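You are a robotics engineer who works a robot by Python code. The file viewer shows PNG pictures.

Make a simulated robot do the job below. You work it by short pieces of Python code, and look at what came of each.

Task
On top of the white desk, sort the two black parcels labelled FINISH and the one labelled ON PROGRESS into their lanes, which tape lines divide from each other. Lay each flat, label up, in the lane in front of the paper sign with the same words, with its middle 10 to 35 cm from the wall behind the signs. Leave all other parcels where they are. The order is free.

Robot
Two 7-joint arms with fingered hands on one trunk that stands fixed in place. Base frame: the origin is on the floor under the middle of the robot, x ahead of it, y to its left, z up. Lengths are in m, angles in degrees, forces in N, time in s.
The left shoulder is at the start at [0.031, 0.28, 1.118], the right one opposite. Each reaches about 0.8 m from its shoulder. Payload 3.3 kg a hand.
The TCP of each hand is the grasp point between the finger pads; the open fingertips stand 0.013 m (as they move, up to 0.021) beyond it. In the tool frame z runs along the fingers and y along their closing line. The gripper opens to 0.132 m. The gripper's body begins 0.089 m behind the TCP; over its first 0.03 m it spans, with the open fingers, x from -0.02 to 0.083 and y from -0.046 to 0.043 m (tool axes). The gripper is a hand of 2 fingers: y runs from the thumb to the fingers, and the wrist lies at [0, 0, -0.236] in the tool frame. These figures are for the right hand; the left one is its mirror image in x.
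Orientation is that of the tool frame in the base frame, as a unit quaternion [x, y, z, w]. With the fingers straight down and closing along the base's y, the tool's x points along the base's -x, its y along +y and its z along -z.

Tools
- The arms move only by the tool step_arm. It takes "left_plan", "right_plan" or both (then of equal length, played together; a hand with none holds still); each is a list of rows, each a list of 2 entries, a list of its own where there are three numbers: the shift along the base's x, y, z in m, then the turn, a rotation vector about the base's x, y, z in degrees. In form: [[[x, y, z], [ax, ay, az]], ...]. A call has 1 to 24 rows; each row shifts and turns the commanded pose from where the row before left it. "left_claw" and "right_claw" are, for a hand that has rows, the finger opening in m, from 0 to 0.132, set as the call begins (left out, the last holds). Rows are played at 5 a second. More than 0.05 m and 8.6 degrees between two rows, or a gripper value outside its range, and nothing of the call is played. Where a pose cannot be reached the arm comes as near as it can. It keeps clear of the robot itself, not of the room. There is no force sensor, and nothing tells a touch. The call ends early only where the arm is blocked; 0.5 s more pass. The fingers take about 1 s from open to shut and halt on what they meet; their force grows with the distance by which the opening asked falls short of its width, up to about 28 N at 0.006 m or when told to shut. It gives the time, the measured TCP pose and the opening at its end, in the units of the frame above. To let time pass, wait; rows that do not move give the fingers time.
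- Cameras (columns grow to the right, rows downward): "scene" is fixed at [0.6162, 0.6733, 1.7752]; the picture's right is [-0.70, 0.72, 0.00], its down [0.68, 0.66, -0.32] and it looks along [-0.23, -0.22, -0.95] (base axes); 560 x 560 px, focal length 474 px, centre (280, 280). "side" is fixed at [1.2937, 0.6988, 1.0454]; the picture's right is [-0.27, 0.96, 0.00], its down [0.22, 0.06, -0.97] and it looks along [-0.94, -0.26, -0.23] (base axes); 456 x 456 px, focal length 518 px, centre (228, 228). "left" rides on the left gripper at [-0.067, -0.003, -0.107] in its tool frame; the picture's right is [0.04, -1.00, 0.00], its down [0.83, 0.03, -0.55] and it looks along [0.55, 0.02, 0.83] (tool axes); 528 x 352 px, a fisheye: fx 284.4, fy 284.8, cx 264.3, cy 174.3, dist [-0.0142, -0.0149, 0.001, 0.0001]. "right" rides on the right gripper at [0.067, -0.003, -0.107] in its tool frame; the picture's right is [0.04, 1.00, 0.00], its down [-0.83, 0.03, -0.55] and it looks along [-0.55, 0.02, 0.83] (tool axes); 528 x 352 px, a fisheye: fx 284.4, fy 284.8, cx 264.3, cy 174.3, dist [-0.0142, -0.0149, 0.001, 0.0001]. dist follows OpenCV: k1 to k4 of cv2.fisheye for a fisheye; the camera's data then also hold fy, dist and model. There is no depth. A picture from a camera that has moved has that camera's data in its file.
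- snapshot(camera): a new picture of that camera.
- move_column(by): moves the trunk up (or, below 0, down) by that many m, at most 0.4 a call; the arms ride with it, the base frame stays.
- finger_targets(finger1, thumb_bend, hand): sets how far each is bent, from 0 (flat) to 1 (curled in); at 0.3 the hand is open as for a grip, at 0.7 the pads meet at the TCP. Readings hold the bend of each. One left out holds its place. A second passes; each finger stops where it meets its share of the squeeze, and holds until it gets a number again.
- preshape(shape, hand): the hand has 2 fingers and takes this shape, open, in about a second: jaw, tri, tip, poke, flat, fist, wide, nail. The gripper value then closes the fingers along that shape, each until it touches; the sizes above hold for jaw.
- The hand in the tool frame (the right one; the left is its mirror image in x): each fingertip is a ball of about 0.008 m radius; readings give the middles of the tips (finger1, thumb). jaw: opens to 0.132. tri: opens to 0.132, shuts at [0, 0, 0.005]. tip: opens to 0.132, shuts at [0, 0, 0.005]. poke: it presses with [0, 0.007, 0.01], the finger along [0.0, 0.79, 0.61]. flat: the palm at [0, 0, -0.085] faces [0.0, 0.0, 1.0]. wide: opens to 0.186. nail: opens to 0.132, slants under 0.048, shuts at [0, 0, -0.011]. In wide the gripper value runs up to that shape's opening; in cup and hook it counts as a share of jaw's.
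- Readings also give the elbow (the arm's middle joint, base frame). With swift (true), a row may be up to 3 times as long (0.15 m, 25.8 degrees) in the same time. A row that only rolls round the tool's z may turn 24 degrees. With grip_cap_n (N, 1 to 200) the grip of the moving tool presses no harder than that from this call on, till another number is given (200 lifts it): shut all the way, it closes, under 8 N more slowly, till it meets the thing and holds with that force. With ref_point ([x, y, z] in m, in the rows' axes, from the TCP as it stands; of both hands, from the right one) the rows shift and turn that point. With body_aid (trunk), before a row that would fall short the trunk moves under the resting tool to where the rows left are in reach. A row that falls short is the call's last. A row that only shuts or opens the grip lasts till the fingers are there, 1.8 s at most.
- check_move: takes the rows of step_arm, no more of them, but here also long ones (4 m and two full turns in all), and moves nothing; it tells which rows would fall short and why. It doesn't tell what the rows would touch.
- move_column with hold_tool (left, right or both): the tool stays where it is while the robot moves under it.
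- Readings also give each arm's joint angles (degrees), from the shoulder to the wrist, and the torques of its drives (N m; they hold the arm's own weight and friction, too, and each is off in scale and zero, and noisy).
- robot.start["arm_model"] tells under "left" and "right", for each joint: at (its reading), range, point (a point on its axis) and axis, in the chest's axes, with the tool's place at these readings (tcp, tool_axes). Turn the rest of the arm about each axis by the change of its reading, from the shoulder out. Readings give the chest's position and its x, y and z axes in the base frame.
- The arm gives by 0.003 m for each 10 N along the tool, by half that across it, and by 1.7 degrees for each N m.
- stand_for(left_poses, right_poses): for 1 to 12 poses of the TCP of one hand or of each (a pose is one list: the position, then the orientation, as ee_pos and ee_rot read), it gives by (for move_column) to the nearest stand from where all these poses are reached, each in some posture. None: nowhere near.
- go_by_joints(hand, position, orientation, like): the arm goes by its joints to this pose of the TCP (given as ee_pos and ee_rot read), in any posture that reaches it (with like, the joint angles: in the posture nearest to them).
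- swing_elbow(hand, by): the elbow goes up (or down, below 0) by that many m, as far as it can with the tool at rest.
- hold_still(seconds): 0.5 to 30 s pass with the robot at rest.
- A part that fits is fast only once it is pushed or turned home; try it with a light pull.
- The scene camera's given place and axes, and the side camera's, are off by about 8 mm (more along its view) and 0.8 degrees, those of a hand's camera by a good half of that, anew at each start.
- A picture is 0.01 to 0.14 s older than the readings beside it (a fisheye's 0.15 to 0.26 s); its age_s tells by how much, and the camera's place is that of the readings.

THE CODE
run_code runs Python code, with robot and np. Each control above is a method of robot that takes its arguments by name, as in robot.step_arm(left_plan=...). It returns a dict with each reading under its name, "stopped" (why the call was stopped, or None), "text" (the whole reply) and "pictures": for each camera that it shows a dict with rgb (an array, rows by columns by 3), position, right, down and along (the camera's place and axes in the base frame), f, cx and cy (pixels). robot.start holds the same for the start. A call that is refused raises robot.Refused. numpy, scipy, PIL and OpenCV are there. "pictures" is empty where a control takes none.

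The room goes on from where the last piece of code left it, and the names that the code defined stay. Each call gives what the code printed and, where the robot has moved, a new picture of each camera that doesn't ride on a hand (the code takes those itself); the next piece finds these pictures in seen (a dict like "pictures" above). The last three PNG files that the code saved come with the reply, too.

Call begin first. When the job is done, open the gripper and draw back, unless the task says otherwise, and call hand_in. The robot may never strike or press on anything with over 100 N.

Request:
begin()

```text
The code runs in /workdir/runs/start0.
clock: 0.0
left_ee_pos: [0.3045, 0.4567, 0.9708]
left_ee_rot: [0.0, 1.0, -0.001, -0.001]
left_gripper_width: 0.132
left_shape: jaw
left_bend: [0.3, 0.3]
left_fingertips: [[0.0001, 0.0736, 0.0046], [-0.0001, -0.0751, 0.0048]]
left_joint angles: [-6.2, 132.9, 10.4, 115.7, -66.9, 36.3, -139.0]
left_joint torques: [6.72, 7.46, 3.46, -3.03, 0.13, 0.14, -0.07]
left_elbow: [0.0899, 0.4905, 1.3136]
right_ee_pos: [0.2834, 0.0021, 1.0136]
right_ee_rot: [0.0, 1.0, -0.002, 0.0]
right_gripper_width: 0.1319
right_shape: jaw
right_bend: [0.3, 0.3]
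right_fingertips: [[-0.0006, 0.0742, 0.005], [-0.0003, -0.0749, 0.0052]]
right_joint angles: [138.9, -7.8, -94.3, 93.8, -74.0, 44.4, 106.3]
right_joint torques: [5.81, 4.2, 2.55, -2.74, 0.04, 0.01, 0.09]
right_elbow: [0.2332, -0.2137, 1.3211]
trunk travel left (down, up): [-0.4, 0.361]
chest position: [0.0142, 0.0023, 1.118]
chest axes: [[0.9985, -0.0001, -0.0549], [0.0, 1.0, -0.0021], [0.0549, 0.0021, 0.9985]]
at 0 s; pictures: scene, side
```

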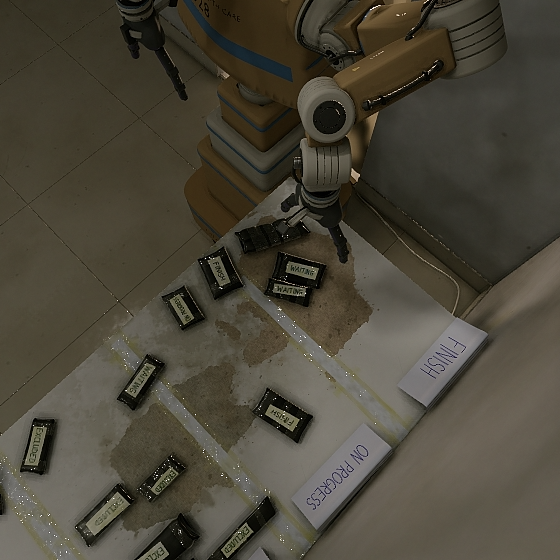

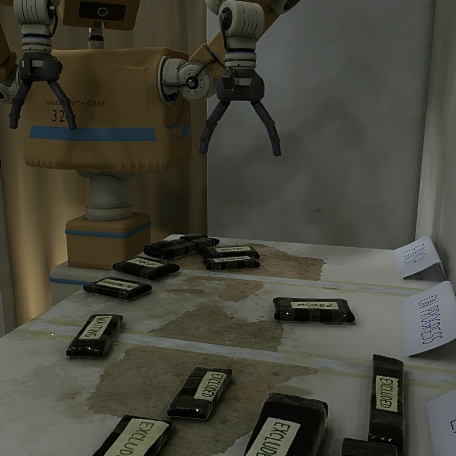

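```python
from PIL import Image
import cv2
print(robot.start.keys())
print(robot.start.get('text'))
for k,v in robot.start['pictures'].items():
    print(k,{a:b for a,b in v.items() if a!='rgb'})
def save(rgb,name,s=2,g=0.7):
    im=(255*(np.asarray(rgb)/255.)**g).astype(np.uint8)
    im=cv2.resize(im,None,fx=s,fy=s,interpolation=cv2.INTER_CUBIC)
    Image.fromarray(im).save(name)
P=robot.start['pictures']
save(P['scene']['rgb'],'scene.png',2.5)
r=robot.snapshot(camera='left'); L=r['pictures']['left']; print({a:b for a,b in L.items() if a!='rgb'})
save(L['rgb'],'left.png',2)
r=robot.snapshot(camera='right'); R=r['pictures']['right']
save(R['rgb'],'right.png',2)
print(robot.start['arm_model'])
```

```text
dict_keys(['stopped', 'text', 'clock', 'left_ee_pos', 'left_ee_rot', 'left_gripper_width', 'left_shape', 'left_bend', 'left_fingertips', 'left_joint angles', 'left_joint torques', 'left_elbow', 'right_ee_pos', 'right_ee_rot', 'right_gripper_width', 'right_shape', 'right_bend', 'right_fingertips', 'right_joint angles', 'right_joint torques', 'right_elbow', 'trunk travel left (down, up)', 'chest position', 'chest axes', 'pictures', 'arm_model'])
clock: 0.0
left_ee_pos: [0.3045, 0.4567, 0.9708]
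left_ee_rot: [0.0, 1.0, -0.001, -0.001]
left_gripper_width: 0.132
left_shape: jaw
left_bend: [0.3, 0.3]
left_fingertips: [[0.0001, 0.0736, 0.0046], [-0.0001, -0.0751, 0.0048]]
left_joint angles: [-6.2, 132.9, 10.4, 115.7, -66.9, 36.3, -139.0]
left_joint torques: [6.72, 7.46, 3.46, -3.03, 0.13, 0.14, -0.07]
left_elbow: [0.0899, 0.4905, 1.3136]
right_ee_pos: [0.2834, 0.0021, 1.0136]
right_ee_rot: [0.0, 1.0, -0.002, 0.0]
right_gripper_width: 0.1319
right_shape: jaw
right_bend: [0.3, 0.3]
right_fingertips: [[-0.0006, 0.0742, 0.005], [-0.0003, -0.0749, 0.0052]]
right_joint angles: [138.9, -7.8, -94.3, 93.8, -74.0, 44.4, 106.3]
right_joint torques: [5.81, 4.2, 2.55, -2.74, 0.04, 0.01, 0.09]
right_elbow: [0.2332, -0.2137, 1.3211]
trunk travel left (down, up): [-0.4, 0.361]
chest position: [0.0142, 0.0023, 1.118]
chest axes: [[0.9985, -0.0001, -0.0549], [0.0, 1.0, -0.0021], [0.0549, 0.0021, 0.9985]]
scene {'position': array([0.6162, 0.6733, 1.7752]), 'right': array([-0.697 ,  0.7171,  0.    ]), 'down': array([ 0.6794,  0.6603, -0.32  ]), 'along': array([-0.2295, -0.2231, -0.9474]), 'f': 474.2, 'cx': 280.0, 'cy': 280.0, 'age_s': 0.042}
right {'position': array([ 2.1730e-01, -3.0000e-04,  1.1207e+00]), 'right': array([-0.0408,  0.9991, -0.0019]), 'down': array([0.8319, 0.0351, 0.5537]), 'along': array([ 0.5533,  0.021 , -0.8326]), 'f': 284.4, 'cx': 264.3, 'cy': 174.3, 'fy': 284.8, 'dist': array([-0.0142, -0.0149,  0.001 ,  0.0001]), 'model': 'fisheye', 'age_s': 0.182}
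left {'position': array([0.372 , 0.4522, 1.0777]), 'right': array([-0.0409, -0.9991,  0.0015]), 'down': array([-0.8317,  0.0349,  0.5541]), 'along': array([-0.5536,  0.0214, -0.8324]), 'f': 284.4, 'cx': 264.3, 'cy': 174.3, 'fy': 284.8, 'dist': array([-0.0142, -0.0149,  0.001 ,  0.0001]), 'model': 'fisheye', 'age_s': 0.163}
side {'position': array([1.2937, 0.6988, 1.0454]), 'right': array([-0.2662,  0.9639,  0.    ]), 'down': array([ 0.2224,  0.0614, -0.973 ]), 'along': array([-0.9379, -0.259 , -0.2307]), 'f': 518.2, 'cx': 228.0, 'cy': 228.0, 'age_s': 0.02}
{'position': array([0.372 , 0.4522, 1.0777]), 'right': array([-0.0409, -0.9991,  0.0015]), 'down': array([-0.8317,  0.0349,  0.5541]), 'along': array([-0.5536,  0.0214, -0.8324]), 'f': 284.4, 'cx': 264.3, 'cy': 174.3, 'fy': 284.8, 'dist': array([-0.0142, -0.0149,  0.001 ,  0.0001]), 'model': 'fisheye', 'age_s': 0.163}
{'left': {'at': [-6.17, 132.87, 10.38, 115.71, -66.94, 36.35, -139.0], 'range': [[-66.0, 170.0], [-23.0, 147.0], [-147.0, 147.0], [2.0, 144.0], [-84.0, 84.0], [-115.0, 115.0], [-172.0, 172.0]], 'point': [[0.0167, 0.2118, 0.0013], [0.0167, 0.2778, 0.0014], [0.0229, 0.3417, 0.0607], [0.0655, 0.4874, 0.1997], [0.2504, 0.4198, 0.1641], [0.281, 0.4516, 0.1088], [0.2841, 0.4518, 0.0539]], 'axis': [[0.0001, -1.0, -0.0021], [0.9945, 0.0003, -0.1046], [-0.0711, -0.7314, -0.6782], [0.1037, 0.6708, -0.7343], [-0.4945, -0.6058, -0.6233], [-0.7534, 0.6563, -0.0403], [-0.056, -0.0031, 0.9984]], 'slides': [False, False, False, False, False, False, False], 'tcp': [0.2943, 0.4524, -0.1271], 'tool_axes': [[-0.9984, 0.0005, -0.056], [0.0003, 1.0, 0.0031], [0.056, 0.0031, -0.9984]]}, 'right': {'at': [138.94, -7.82, -94.34, 93.81, -74.0, 44.36, 106.35], 'range': [[-66.0, 170.0], [-23.0, 147.0], [-147.0, 147.0], [2.0, 144.0],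 [-84.0, 84.0], [-115.0, 115.0], [-172.0, 172.0]], 'point': [[0.0167, -0.2165, 0.0004], [0.0168, -0.2826, 0.0002], [0.0734, -0.2708, 0.0657], [0.2047, -0.2154, 0.2141], [0.2081, -0.0163, 0.1955], [0.2584, -0.0022, 0.1477], [0.2616, -0.0021, 0.0928]], 'axis': [[0.0001, -1.0, -0.0021], [0.7559, 0.0015, -0.6547], [0.6486, 0.1346, 0.7492], [-0.7605, 0.0735, 0.6452], [0.645, 0.2, 0.7375], [-0.2816, 0.9594, -0.014], [0.057, 0.0022, -0.9984]], 'slides': [False, False, False, False, False, False, False], 'tcp': [0.2719, -0.0017, -0.0883], 'tool_axes': [[-0.9984, -0.0005, -0.057], [-0.0006, 1.0, 0.0022], [0.057, 0.0022, -0.9984]]}}
at 0 s; pictures: scene.png, left.png, right.png
```

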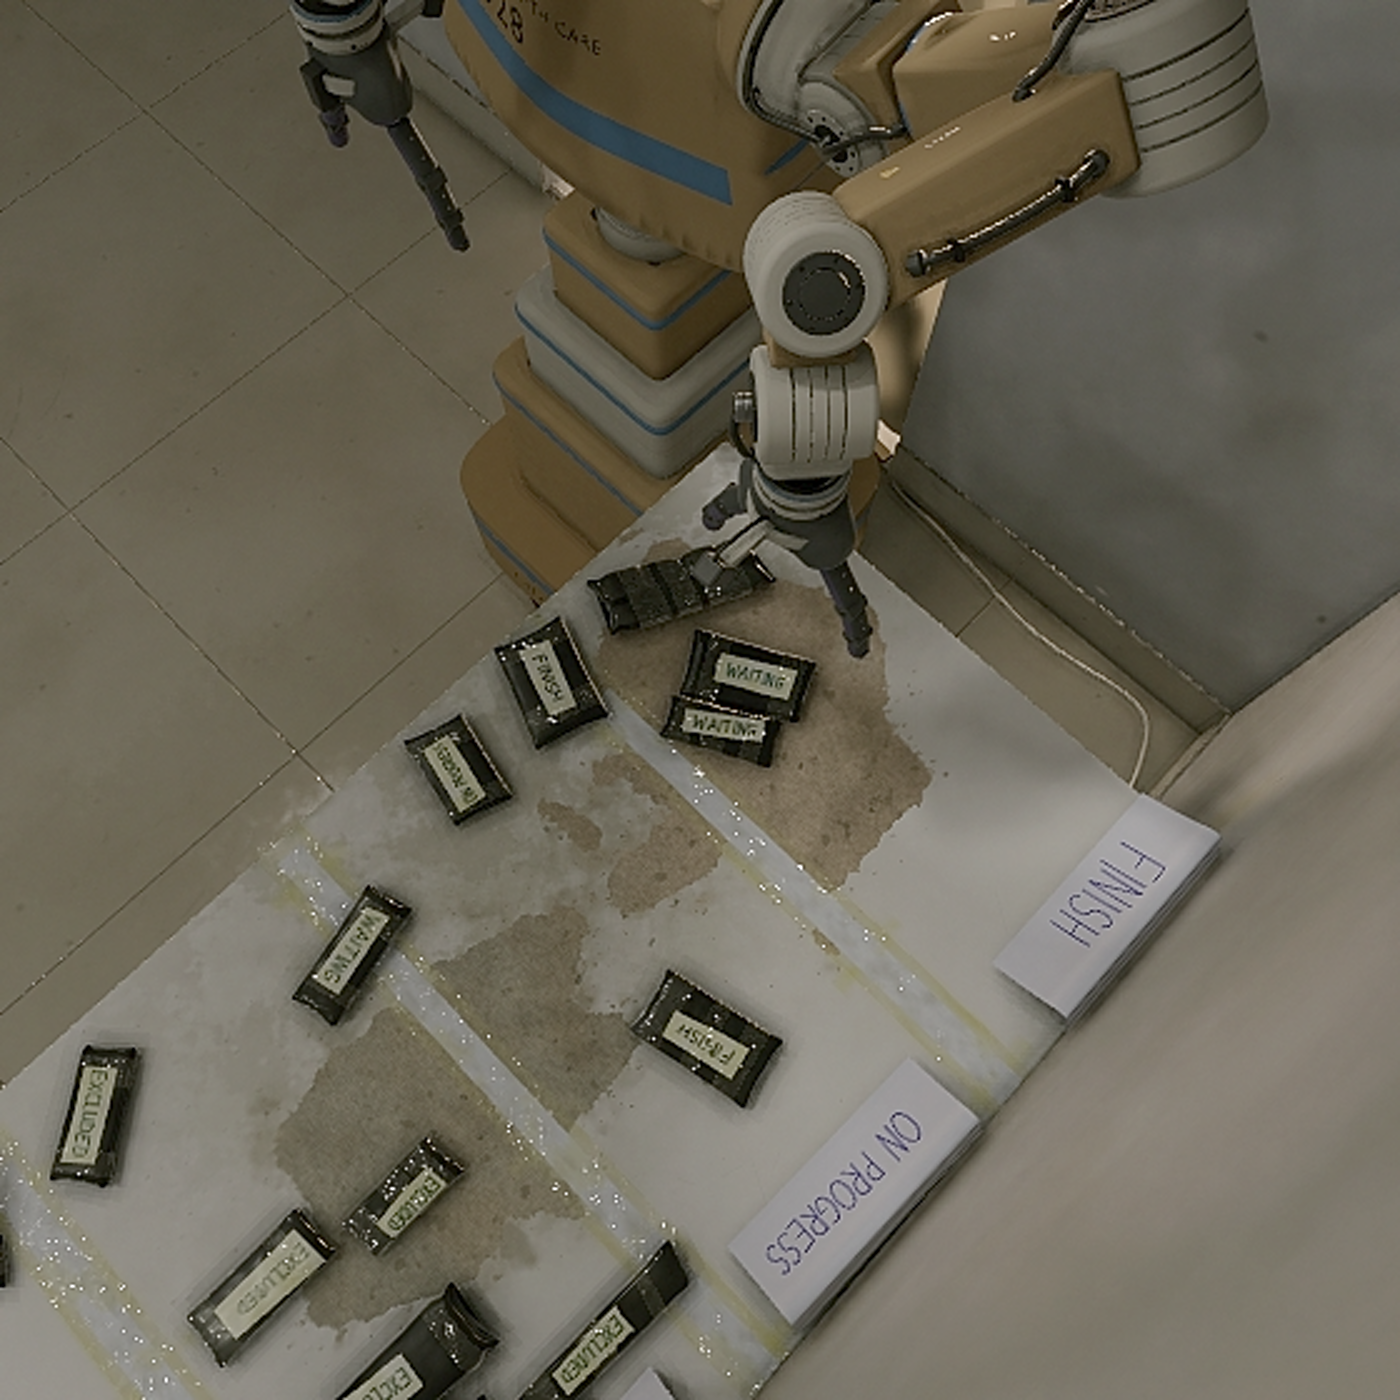

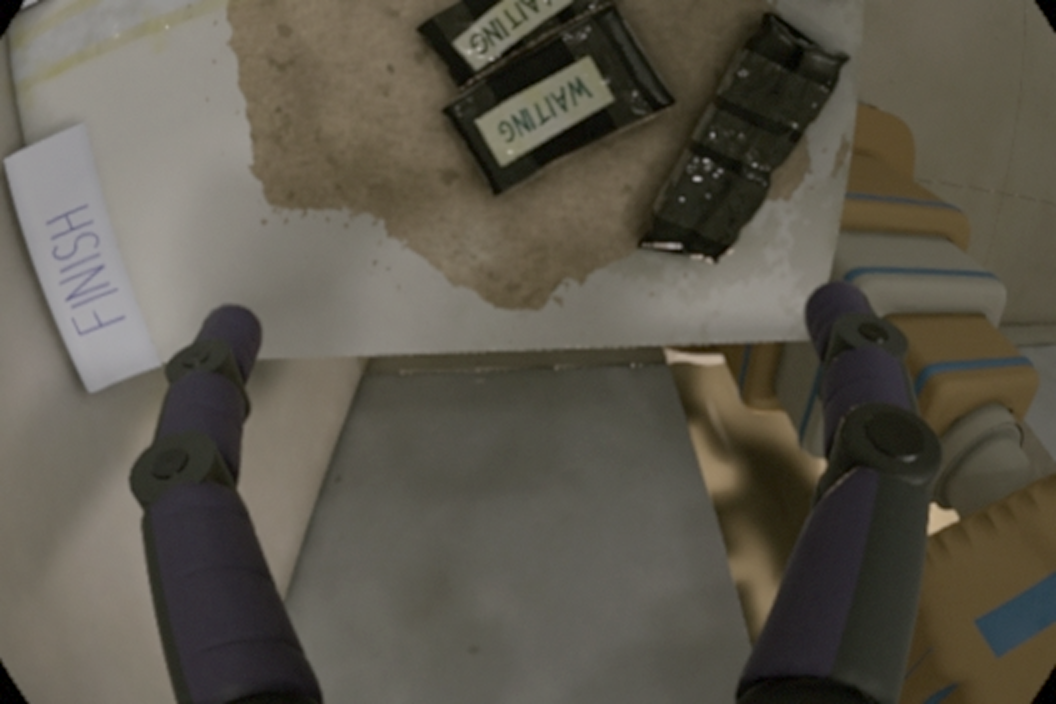

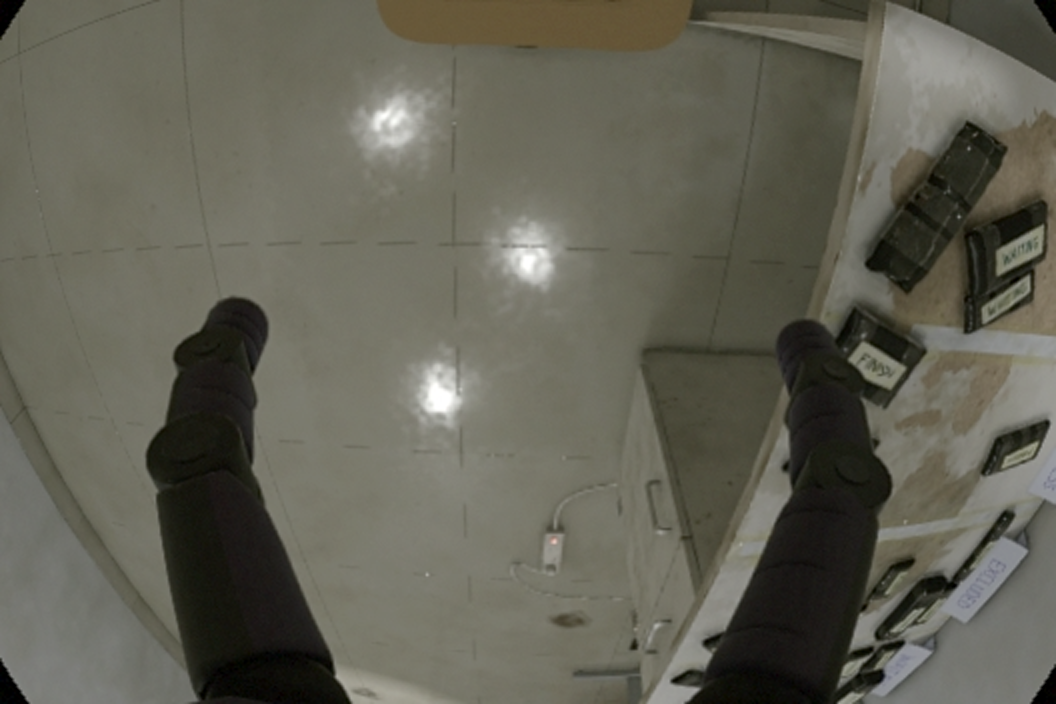

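```python
from scipy.spatial.transform import Rotation as Rot
def ray(c,u,v):
    if c.get('model')=='fisheye':
        K=np.array([[c['f'],0,c['cx']],[0,c['fy'],c['cy']],[0,0,1]])
        xd=(u-c['cx'])/c['f']; yd=(v-c['cy'])/c['fy']; td=np.hypot(xd,yd); t=td; k=c['dist']
        for _ in range(20): t=td/(1+k[0]*t**2+k[1]*t**4+k[2]*t**6+k[3]*t**8)
        s=np.sin(t)/max(td,1e-9); d=np.array([xd*s,yd*s,np.cos(t)])
    else:
        d=np.array([(u-c['cx'])/c['f'],(v-c['cy'])/c['f'],1])
    w=d[0]*np.array(c['right'])+d[1]*np.array(c['down'])+d[2]*np.array(c['along'])
    return np.array(c['position']),w/np.linalg.norm(w)
def proj(c,p):
    p=np.asarray(p,float)-c['position']
    x=p@c['right'];y=p@c['down'];z=p@c['along']
    if c.get('model')=='fisheye':
        r=np.hypot(x,y);t=np.arctan2(r,z);k=c['dist']
        td=t*(1+k[0]*t**2+k[1]*t**4+k[2]*t**6+k[3]*t**8)
        return np.stack([c['cx']+c['f']*td*x/np.maximum(r,1e-9),c['cy']+c['fy']*td*y/np.maximum(r,1e-9)],-1)
    return np.stack([c['cx']+c['f']*x/z,c['cy']+c['f']*y/z],-1)
def onz(c,u,v,z):
    o,d=ray(c,u,v); return o+d*(z-o[2])/d[2]
def tri(obs):
    A=np.zeros((3,3));b=np.zeros(3);rs=[]
    for c,u,v in obs:
        o,d=ray(c,u,v);M=np.eye(3)-np.outer(d,d);A+=M;b+=M@o;rs.append((o,M))
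    p=np.linalg.solve(A,b)
    return p.round(4),[round(float(np.linalg.norm(M@(p-o))),4) for o,M in rs]
S=P['scene'];SD=P['side']
print('waiting',tri([(S,756/2.5,676/2.5),(L,543/2,110/2),(R,1020/2,252/2)]))
print('fin1',tri([(S,549/2.5,678/2.5),(R,878/2,365/2),(SD,144,263)]))
print('fin2',tri([(S,707/2.5,1045/2.5),(R,1022/2,455/2),(SD,314,305)]))
print('sign corner',tri([(S,997/2.5,967/2.5),(L,83/2,124/2)]))
print('sign corner2',tri([(S,1141/2.5,797/2.5),(L,163/2,366/2)]))
print('stain',tri([(S,833/2.5,890/2.5),(L,232/2,20/2)]))
print('stain2',tri([(S,930/2.5,783/2.5),(L,270/2,207/2)]))
def ortho(c,z,x0,x1,y0,y1,res=0.001,g=0.7,grid=0.05):
    # image: columns = x increasing right, rows = y decreasing downward
    xs=np.arange(x0,x1,res);ys=np.arange(y1,y0,-res)
    X,Y=np.meshgrid(xs,ys);uv=proj(c,np.stack([X,Y,np.full_like(X,z)],-1)).astype(np.float32)
    im=cv2.remap(c['rgb'],uv[...,0],uv[...,1],cv2.INTER_CUBIC)
    im=np.ascontiguousarray((255*(im/255.)**g).astype(np.uint8))
    if grid:
        for x in np.arange(np.ceil(x0/grid)*grid,x1,grid):
            u=int(round((x-x0)/res));cv2.putText(im,'%.2f'%x,(u+2,12),0,0.4,(255,255,0))
            for y in np.arange(np.ceil(y0/grid)*grid,y1,grid):
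                v=int(round((y1-y)/res));cv2.drawMarker(im,(u,v),(0,255,255),cv2.MARKER_CROSS,7,1)
        for y in np.arange(np.ceil(y0/grid)*grid,y1,grid):
            v=int(round((y1-y)/res));cv2.putText(im,'%.2f'%y,(2,v-2),0,0.4,(255,255,0))
    return im
save(SD['rgb'],'side.png',2.5)
```

```text
waiting (array([0.3224, 0.451 , 0.7698]), [0.0059, 0.0055, 0.0041])
fin1 (array([0.4559, 0.3165, 0.7651]), [0.0075, 0.0027, 0.0083])
fin2 (array([0.5837, 0.641 , 0.7702]), [0.0068, 0.0054, 0.0106])
sign corner (array([0.3606, 0.7803, 0.7406]), [0.0008, 0.0008])
sign corner2 (array([0.1489, 0.776 , 0.7391]), [0.006, 0.006])
stain (array([0.4032, 0.6369, 0.729 ]), [0.0051, 0.0051])
stain2 (array([0.2696, 0.6327, 0.7302]), [0.0046, 0.0046])
at 0 s; pictures: side.png
```

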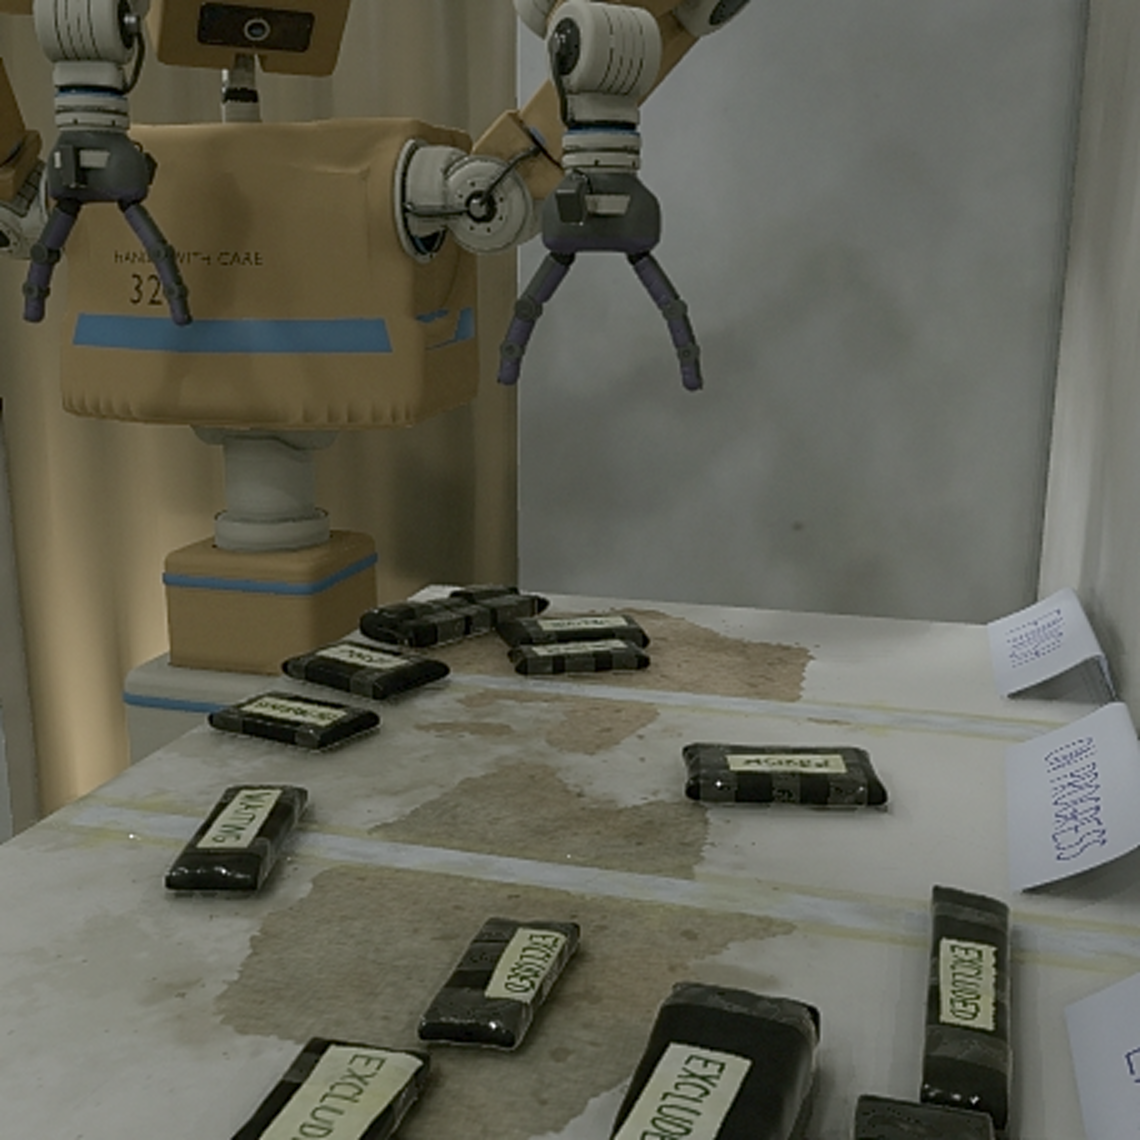

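```python
Image.fromarray(ortho(S,0.745,0.05,1.0,0.15,0.95,res=0.0008)).save('map.png')
```

```text
at 0 s; pictures: map.png
```

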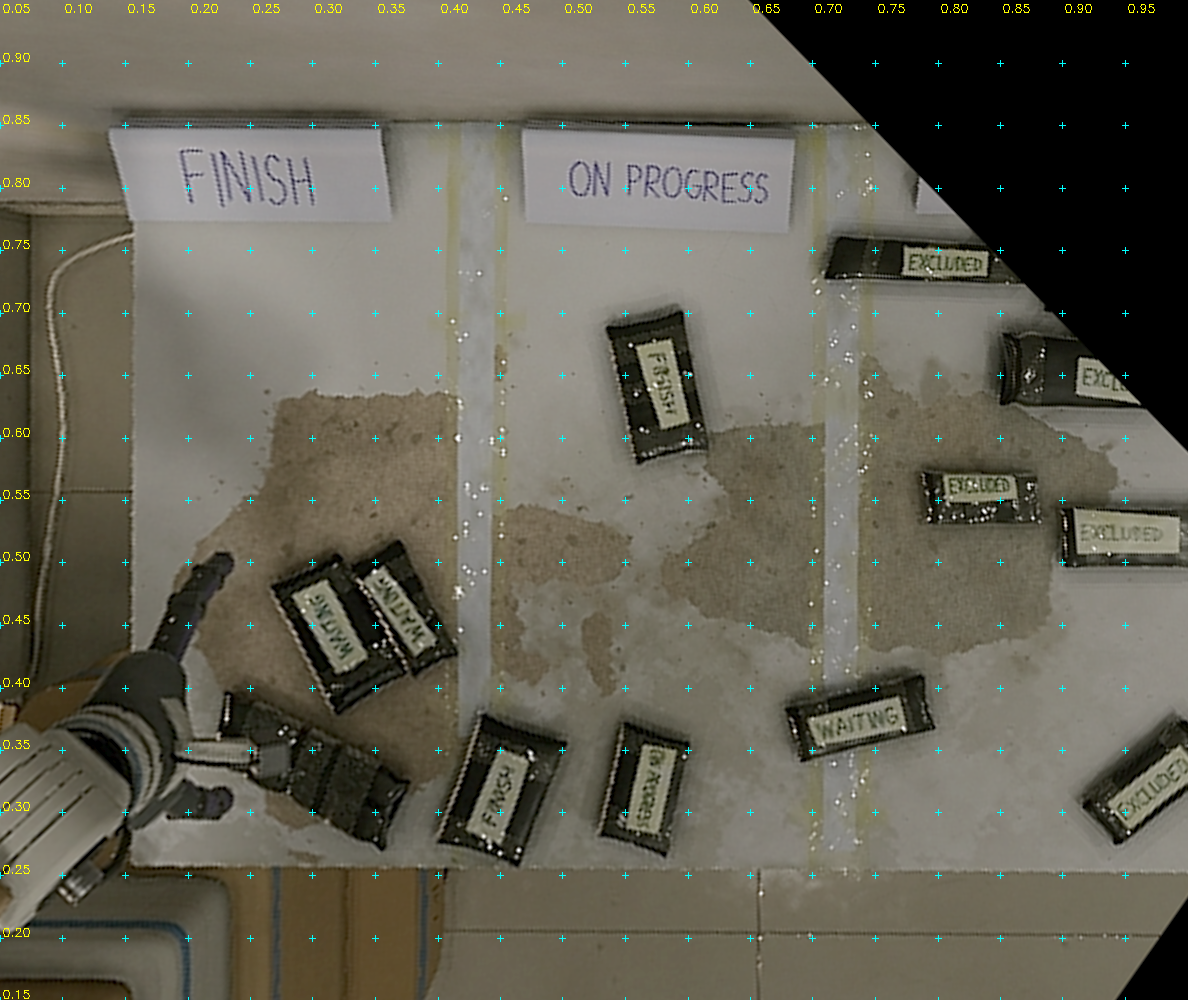

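```python
def Rdown(yaw,lean=0,leandir=0):
    # yaw about base z from start orientation; lean: fingers tilt toward azimuth leandir
    R0=Rot.from_quat([0,1,0,0])
    a=np.radians(leandir); ax=np.array([np.sin(a),-np.cos(a),0])
    return Rot.from_rotvec(ax*np.radians(lean))*Rot.from_euler('z',yaw,degrees=True)*R0
print(Rdown(0,30,0).as_matrix()[:,2])
def pose(p,R): return list(map(float,p))+list(map(float,R.as_quat()))
for name,p,yaws in [('f1',[0.455,0.32,0.755],[70,-110]),('op',[0.567,0.32,0.755],[80,-100]),('f2',[0.58,0.64,0.755],[100,-80]),('t1',[0.225,0.65,0.755],[90,-90]),('t2',[0.34,0.65,0.755],[90,-90]),('t3',[0.55,0.57,0.755],[90,-90])]:
    for y in yaws:
        try:
            r=robot.stand_for(left_poses=[pose(p,Rdown(y))]); print(name,y,r['text'])
        except Exception as e: print(name,y,e)
```

```text
[ 0.5        0.        -0.8660254]
f1 70 by: 0.0
f1 -110 by: 0.0
op 80 by: -0.2
op -100 by: -0.2
f2 100 by: None
f2 -80 by: None
t1 90 by: 0.0
t1 -90 by: 0.0
t2 90 by: -0.2
t2 -90 by: -0.2
t3 90 by: None
t3 -90 by: None
at 0 s; pictures: scene, side
```

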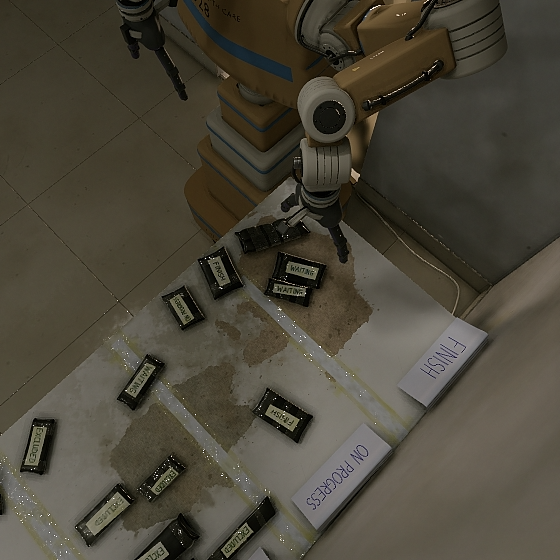

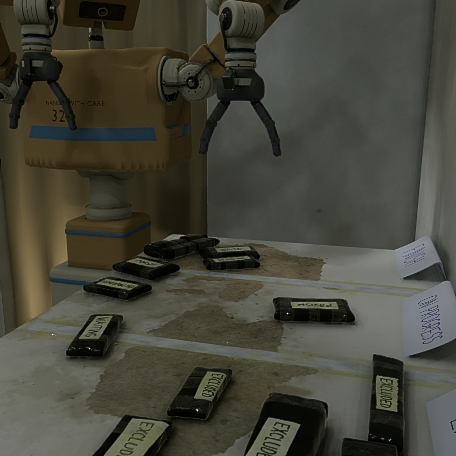

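```python
def sf(ps):
    try: return robot.stand_for(left_poses=ps).get('by')
    except Exception as e: return str(e)
p=[0.58,0.64,0.755]
for yaw in [103,-77,13,-167]:
    for ld in [13,33,103]:
        print(yaw,ld,[(ln,sf([pose(p,Rdown(yaw,ln,ld))])) for ln in [10,20,30,40,50]])
```

```text
103 13 [(10, None), (20, None), (30, -0.2), (40, -0.2), (50, -0.3)]
103 33 [(10, None), (20, None), (30, -0.2), (40, -0.2), (50, -0.2)]
103 103 [(10, None), (20, None), (30, None), (40, None), (50, None)]
-77 13 [(10, None), (20, None), (30, -0.2), (40, -0.2), (50, -0.3)]
-77 33 [(10, None), (20, None), (30, -0.2), (40, -0.2), (50, -0.2)]
-77 103 [(10, None), (20, None), (30, None), (40, None), (50, None)]
13 13 [(10, None), (20, None), (30, -0.2), (40, -0.2), (50, -0.3)]
13 33 [(10, None), (20, None), (30, -0.2), (40, -0.2), (50, -0.2)]
13 103 [(10, None), (20, None), (30, None), (40, None), (50, None)]
-167 13 [(10, None), (20, None), (30, -0.2), (40, -0.2), (50, -0.3)]
-167 33 [(10, None), (20, None), (30, -0.2), (40, -0.2), (50, -0.2)]
-167 103 [(10, None), (20, None), (30, None), (40, None), (50, None)]
at 0 s; pictures: scene, side
```

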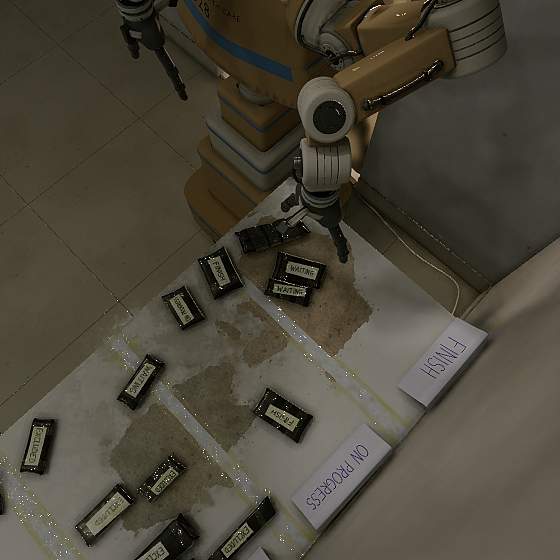

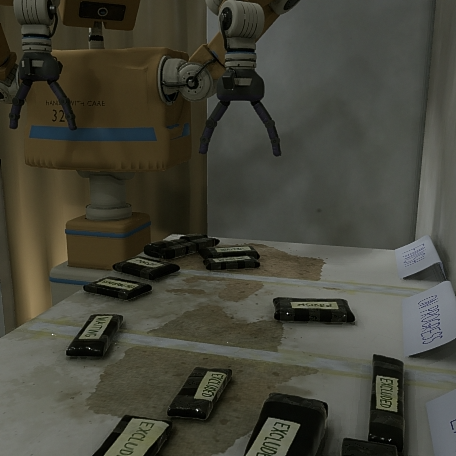

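```python
print('back wall floor',onz(S,900/2.5,455/2.5,0),onz(S,1225/2.5,715/2.5,0))
st={'r':robot.start}
def cur():
    r=st['r']; return np.array(r['left_ee_pos']),Rot.from_quat(r['left_ee_rot'])
def rows_to(p,R,step=0.03,astep=7,frm=None):
    p0,R0=frm if frm else cur()
    d=np.array(p)-p0; rv=(R*R0.inv()).as_rotvec(degrees=True)
    n=int(max(1,np.ceil(np.linalg.norm(d)/step),np.ceil(np.linalg.norm(rv)/astep)))
    return [[(d/n).tolist(),(rv/n).tolist()] for _ in range(n)]
def rep(r):
    st['r']=r
    R=Rot.from_quat(r['left_ee_rot']).as_matrix()
    print('stop',r['stopped'],'| p',np.round(r['left_ee_pos'],4),'z',R[:,2].round(3),'y',R[:,1].round(3),'w',r['left_gripper_width'],'\n   q',r['left_joint angles'],'elb',r['left_elbow'],'tq',r['left_joint torques'],'chest',r['chest position'])
    return r
def go(p,R,step=0.03,astep=7,check=True,**kw):
    rows=rows_to(p,R,step,astep)
    while rows:
        ch,rows=rows[:24],rows[24:]
        r=rep(robot.step_arm(left_plan=ch,**kw))
        if r['stopped']: print(r['text']); break
    return r
def chk(p,R,step=0.05,astep=8.5,frm=None):
    r=robot.check_move(left_plan=rows_to(p,R,step,astep,frm)); print(r['text']); return r
shots=[]
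def snap(name=None,cam='left',s=2):
    c=robot.snapshot(camera=cam)['pictures'][cam]; shots.append(c)
    if name: save(c['rgb'],name,s)
    return c
chk([0.52,0.38,0.95],Rdown(5,30,5))
```

```text
back wall floor [-0.36579576  0.19270799  0.        ] [-0.37186584  0.86514615  0.        ]
every row is in reach
left fingertips at the last pose, as now bent (base frame): [[0.514, 0.453, 0.948], [0.527, 0.304, 0.947]]
at 0 s; pictures: scene, side
```

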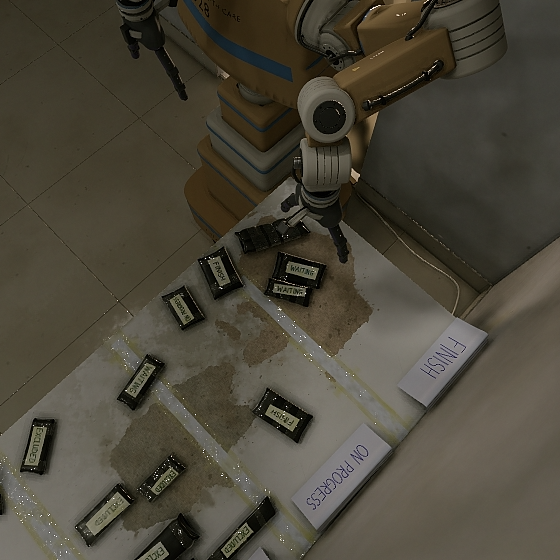

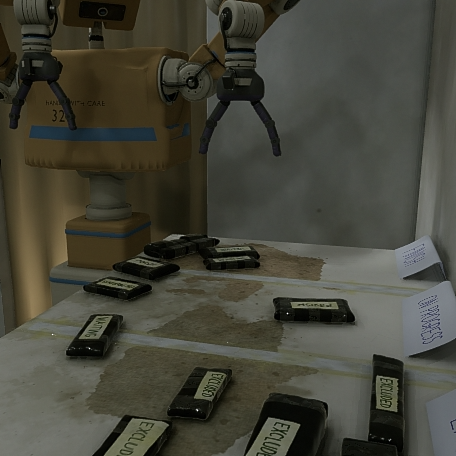

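```python
go([0.52,0.36,0.95],Rdown(5,30,5))
c1=snap('a.png')
r=rep(robot.move_column(by=-0.08)); print(r['text'])
c2=snap('b.png')
```

```text
stop None | p [0.5205 0.3594 0.9528] z [ 0.495  0.051 -0.868] y [-0.089  0.996  0.007] w 0.132 
   q [-39.9, 140.0, 40.3, 104.5, -52.4, 2.4, -116.0] elb [0.2072, 0.4534, 1.2772] tq [12.27, 2.68, 4.01, -2.72, 0.47, -0.26, -0.08] chest [0.0156, 0.0019, 1.1174]
stop None | p [0.5187 0.3596 0.8713] z [ 0.496  0.043 -0.868] y [-0.087  0.996 -0.   ] w 0.132 
   q [-29.5, 146.6, 24.6, 108.9, -38.6, 4.7, -110.1] elb [0.2032, 0.4304, 1.2272] tq [10.52, 3.9, 3.48, -3.09, 0.43, -0.32, -0.08] chest [0.0218, 0.0013, 1.0384]
clock: 3.7
left_ee_pos: [0.5187, 0.3596, 0.8713]
left_ee_rot: [-0.042, 0.965, 0.011, 0.257]
left_gripper_width: 0.132
left_shape: jaw
left_bend: [0.3, 0.3]
left_fingertips: [[0.0001, 0.0736, 0.0046], [-0.0001, -0.0751, 0.0048]]
left_joint angles: [-29.5, 146.6, 24.6, 108.9, -38.6, 4.7, -110.1]
left_joint torques: [10.52, 3.9, 3.48, -3.09, 0.43, -0.32, -0.08]
left_elbow: [0.2032, 0.4304, 1.2272]
right_ee_pos: [0.2834, 0.0019, 0.9353]
right_ee_rot: [0.0, 1.0, -0.003, -0.001]
right_gripper_width: 0.1319
right_shape: jaw
right_bend: [0.3, 0.3]
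right_fingertips: [[-0.0006, 0.0742, 0.005], [-0.0003, -0.0749, 0.0052]]
right_joint angles: [136.1, -8.4, -86.2, 93.3, -84.0, 39.9, 105.2]
right_joint torques: [5.68, 3.52, 2.62, -2.7, 0.13, -0.06, 0.04]
right_elbow: [0.2512, -0.2092, 1.2234]
trunk travel left (down, up): [-0.32, 0.441]
chest position: [0.0218, 0.0013, 1.0384]
chest axes: [[0.9953, -0.0001, -0.0971], [0.0, 1.0, -0.0016], [0.0971, 0.0016, 0.9953]]
at 4 s; pictures: scene, side, a.png, b.png
```

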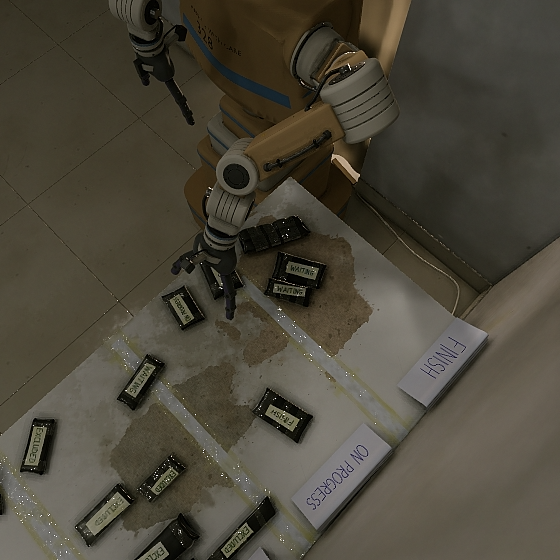

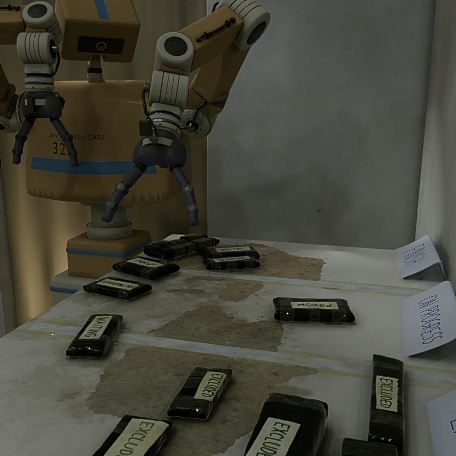

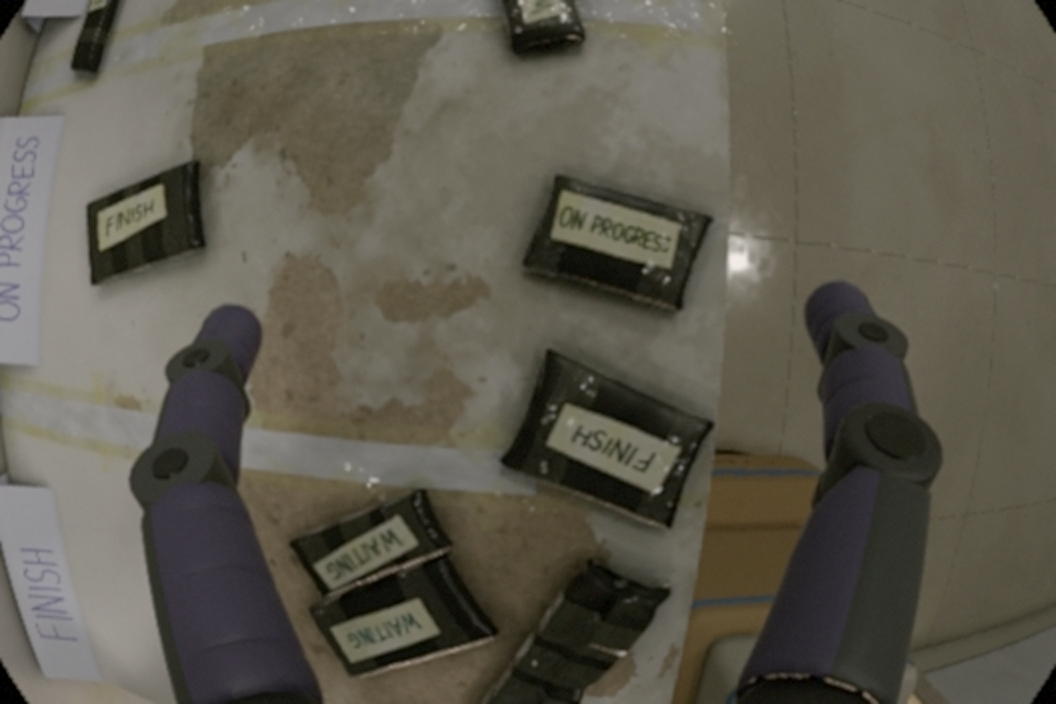

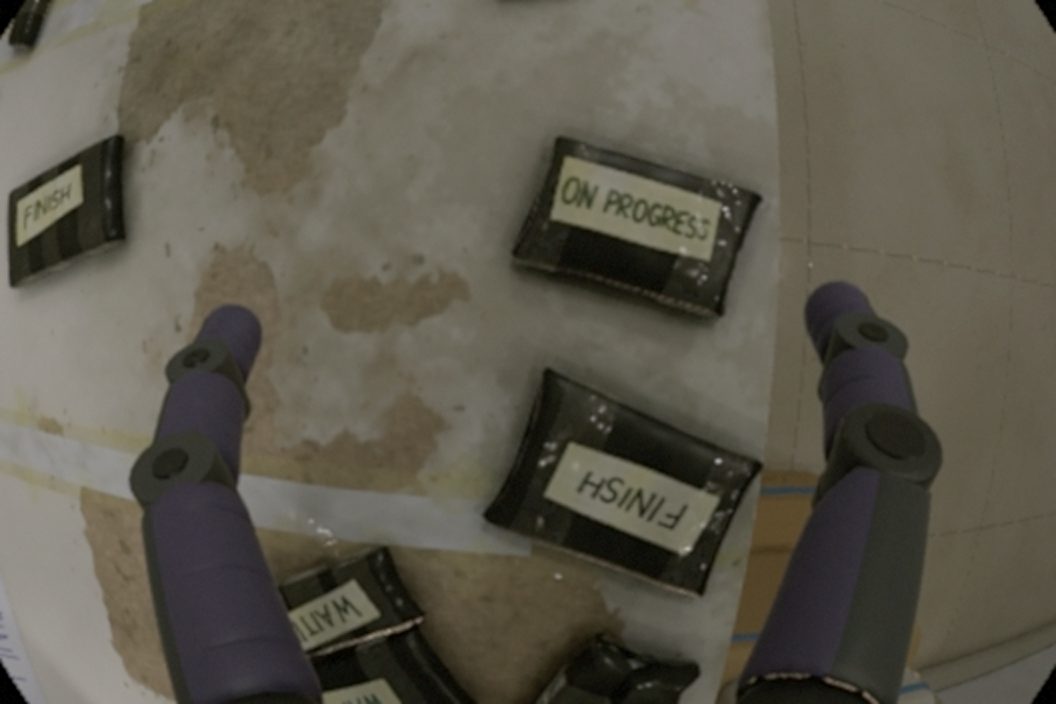

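```python
go([0.53,0.47,0.87],Rdown(10,32,10))
c3=snap('a.png')
r=rep(robot.move_column(by=-0.08,hold_tool='left')); print(r['chest axes'])
chk([0.57,0.62,0.87],Rdown(13,35,13))
```

```text
stop None | p [0.5271 0.4679 0.8698] z [ 0.524  0.094 -0.846] y [-0.175  0.985  0.001] w 0.132 
   q [-30.3, 130.6, 25.9, 99.3, -45.8, 3.5, -127.1] elb [0.1771, 0.4922, 1.1831] tq [10.56, 5.95, 4.38, -2.98, 0.58, -0.2, -0.04] chest [0.0233, 0.0023, 1.0371]
stop None | p [0.5271 0.4682 0.8701] z [ 0.524  0.092 -0.846] y [-0.174  0.985 -0.   ] w 0.132 
   q [-17.4, 132.4, 29.0, 96.4, -55.9, 13.0, -129.5] elb [0.1621, 0.4842, 1.1334] tq [9.34, 7.12, 4.35, -3.26, 0.68, -0.23, -0.04] chest [0.0356, 0.0019, 0.9608]
[[0.988, -0.0003, -0.1544], [0.0, 1.0, -0.0021], [0.1544, 0.0021, 0.988]]
every row is in reach
left fingertips at the last pose, as now bent (base frame): [[0.556, 0.692, 0.865], [0.59, 0.547, 0.865]]
at 7 s; pictures: scene, side, a.png
```

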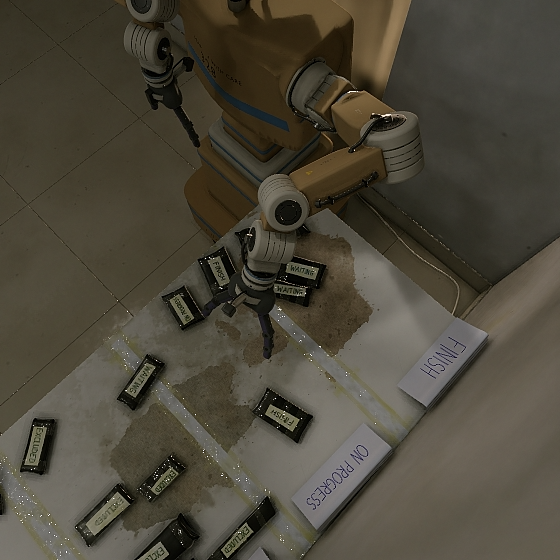

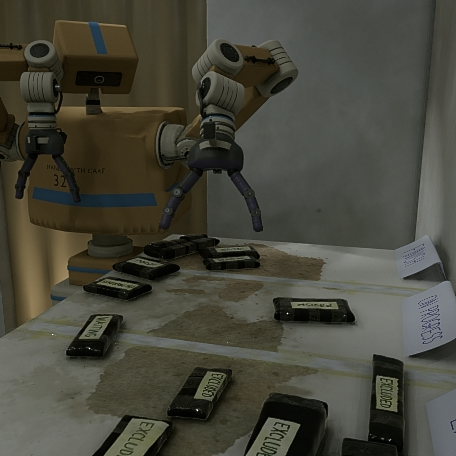

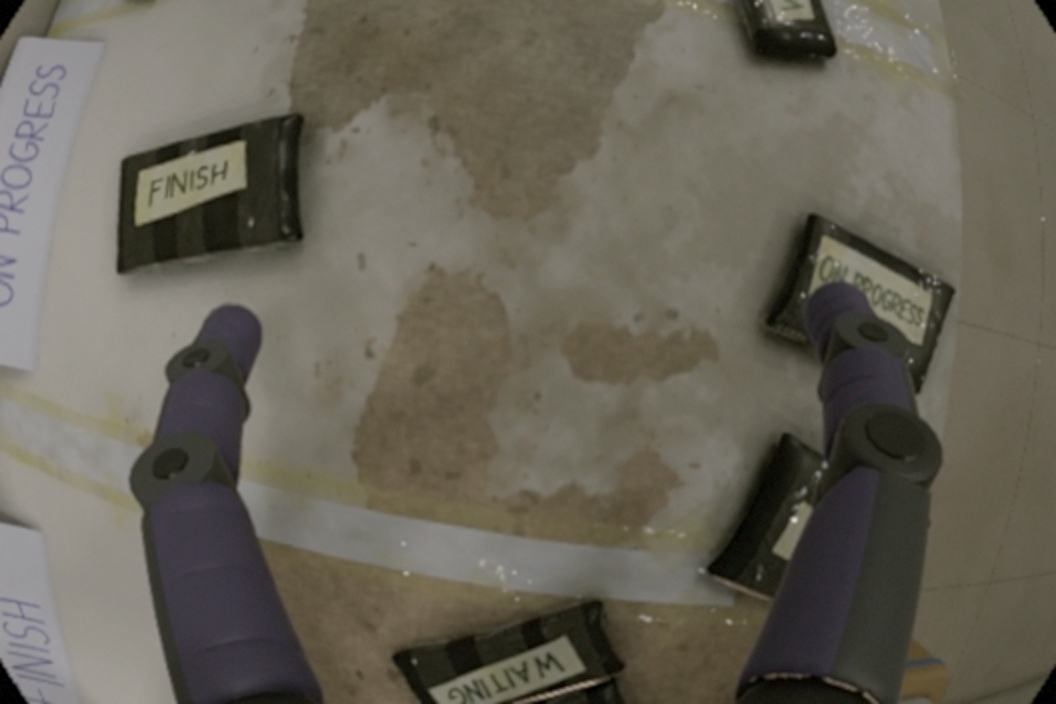

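```python
go([0.57,0.62,0.87],Rdown(13,35,13))
c4=snap('a.png')
go([0.575,0.635,0.825],Rdown(13,32,13))
c5=snap('b.png')
```

```text
stop None | p [0.5703 0.6166 0.8692] z [ 0.559  0.129 -0.819] y [-0.225  0.974 -0.   ] w 0.132 
   q [-29.9, 133.1, 19.3, 59.3, -43.4, 29.6, -148.9] elb [0.1992, 0.4894, 1.1033] tq [11.61, 7.7, 3.39, -3.41, 0.92, -0.13, -0.03] chest [0.0359, 0.0023, 0.9607]
stop None | p [0.575  0.6382 0.825 ] z [ 0.516  0.121 -0.848] y [-0.226  0.974  0.001] w 0.132 
   q [-39.9, 133.9, 18.2, 50.5, -37.8, 34.9, -148.9] elb [0.2254, 0.4842, 1.0787] tq [12.14, 6.87, 2.31, -3.73, 0.81, -0.12, -0.09] chest [0.0358, 0.0023, 0.9607]
at 10 s; pictures: scene, side, a.png, b.png
```

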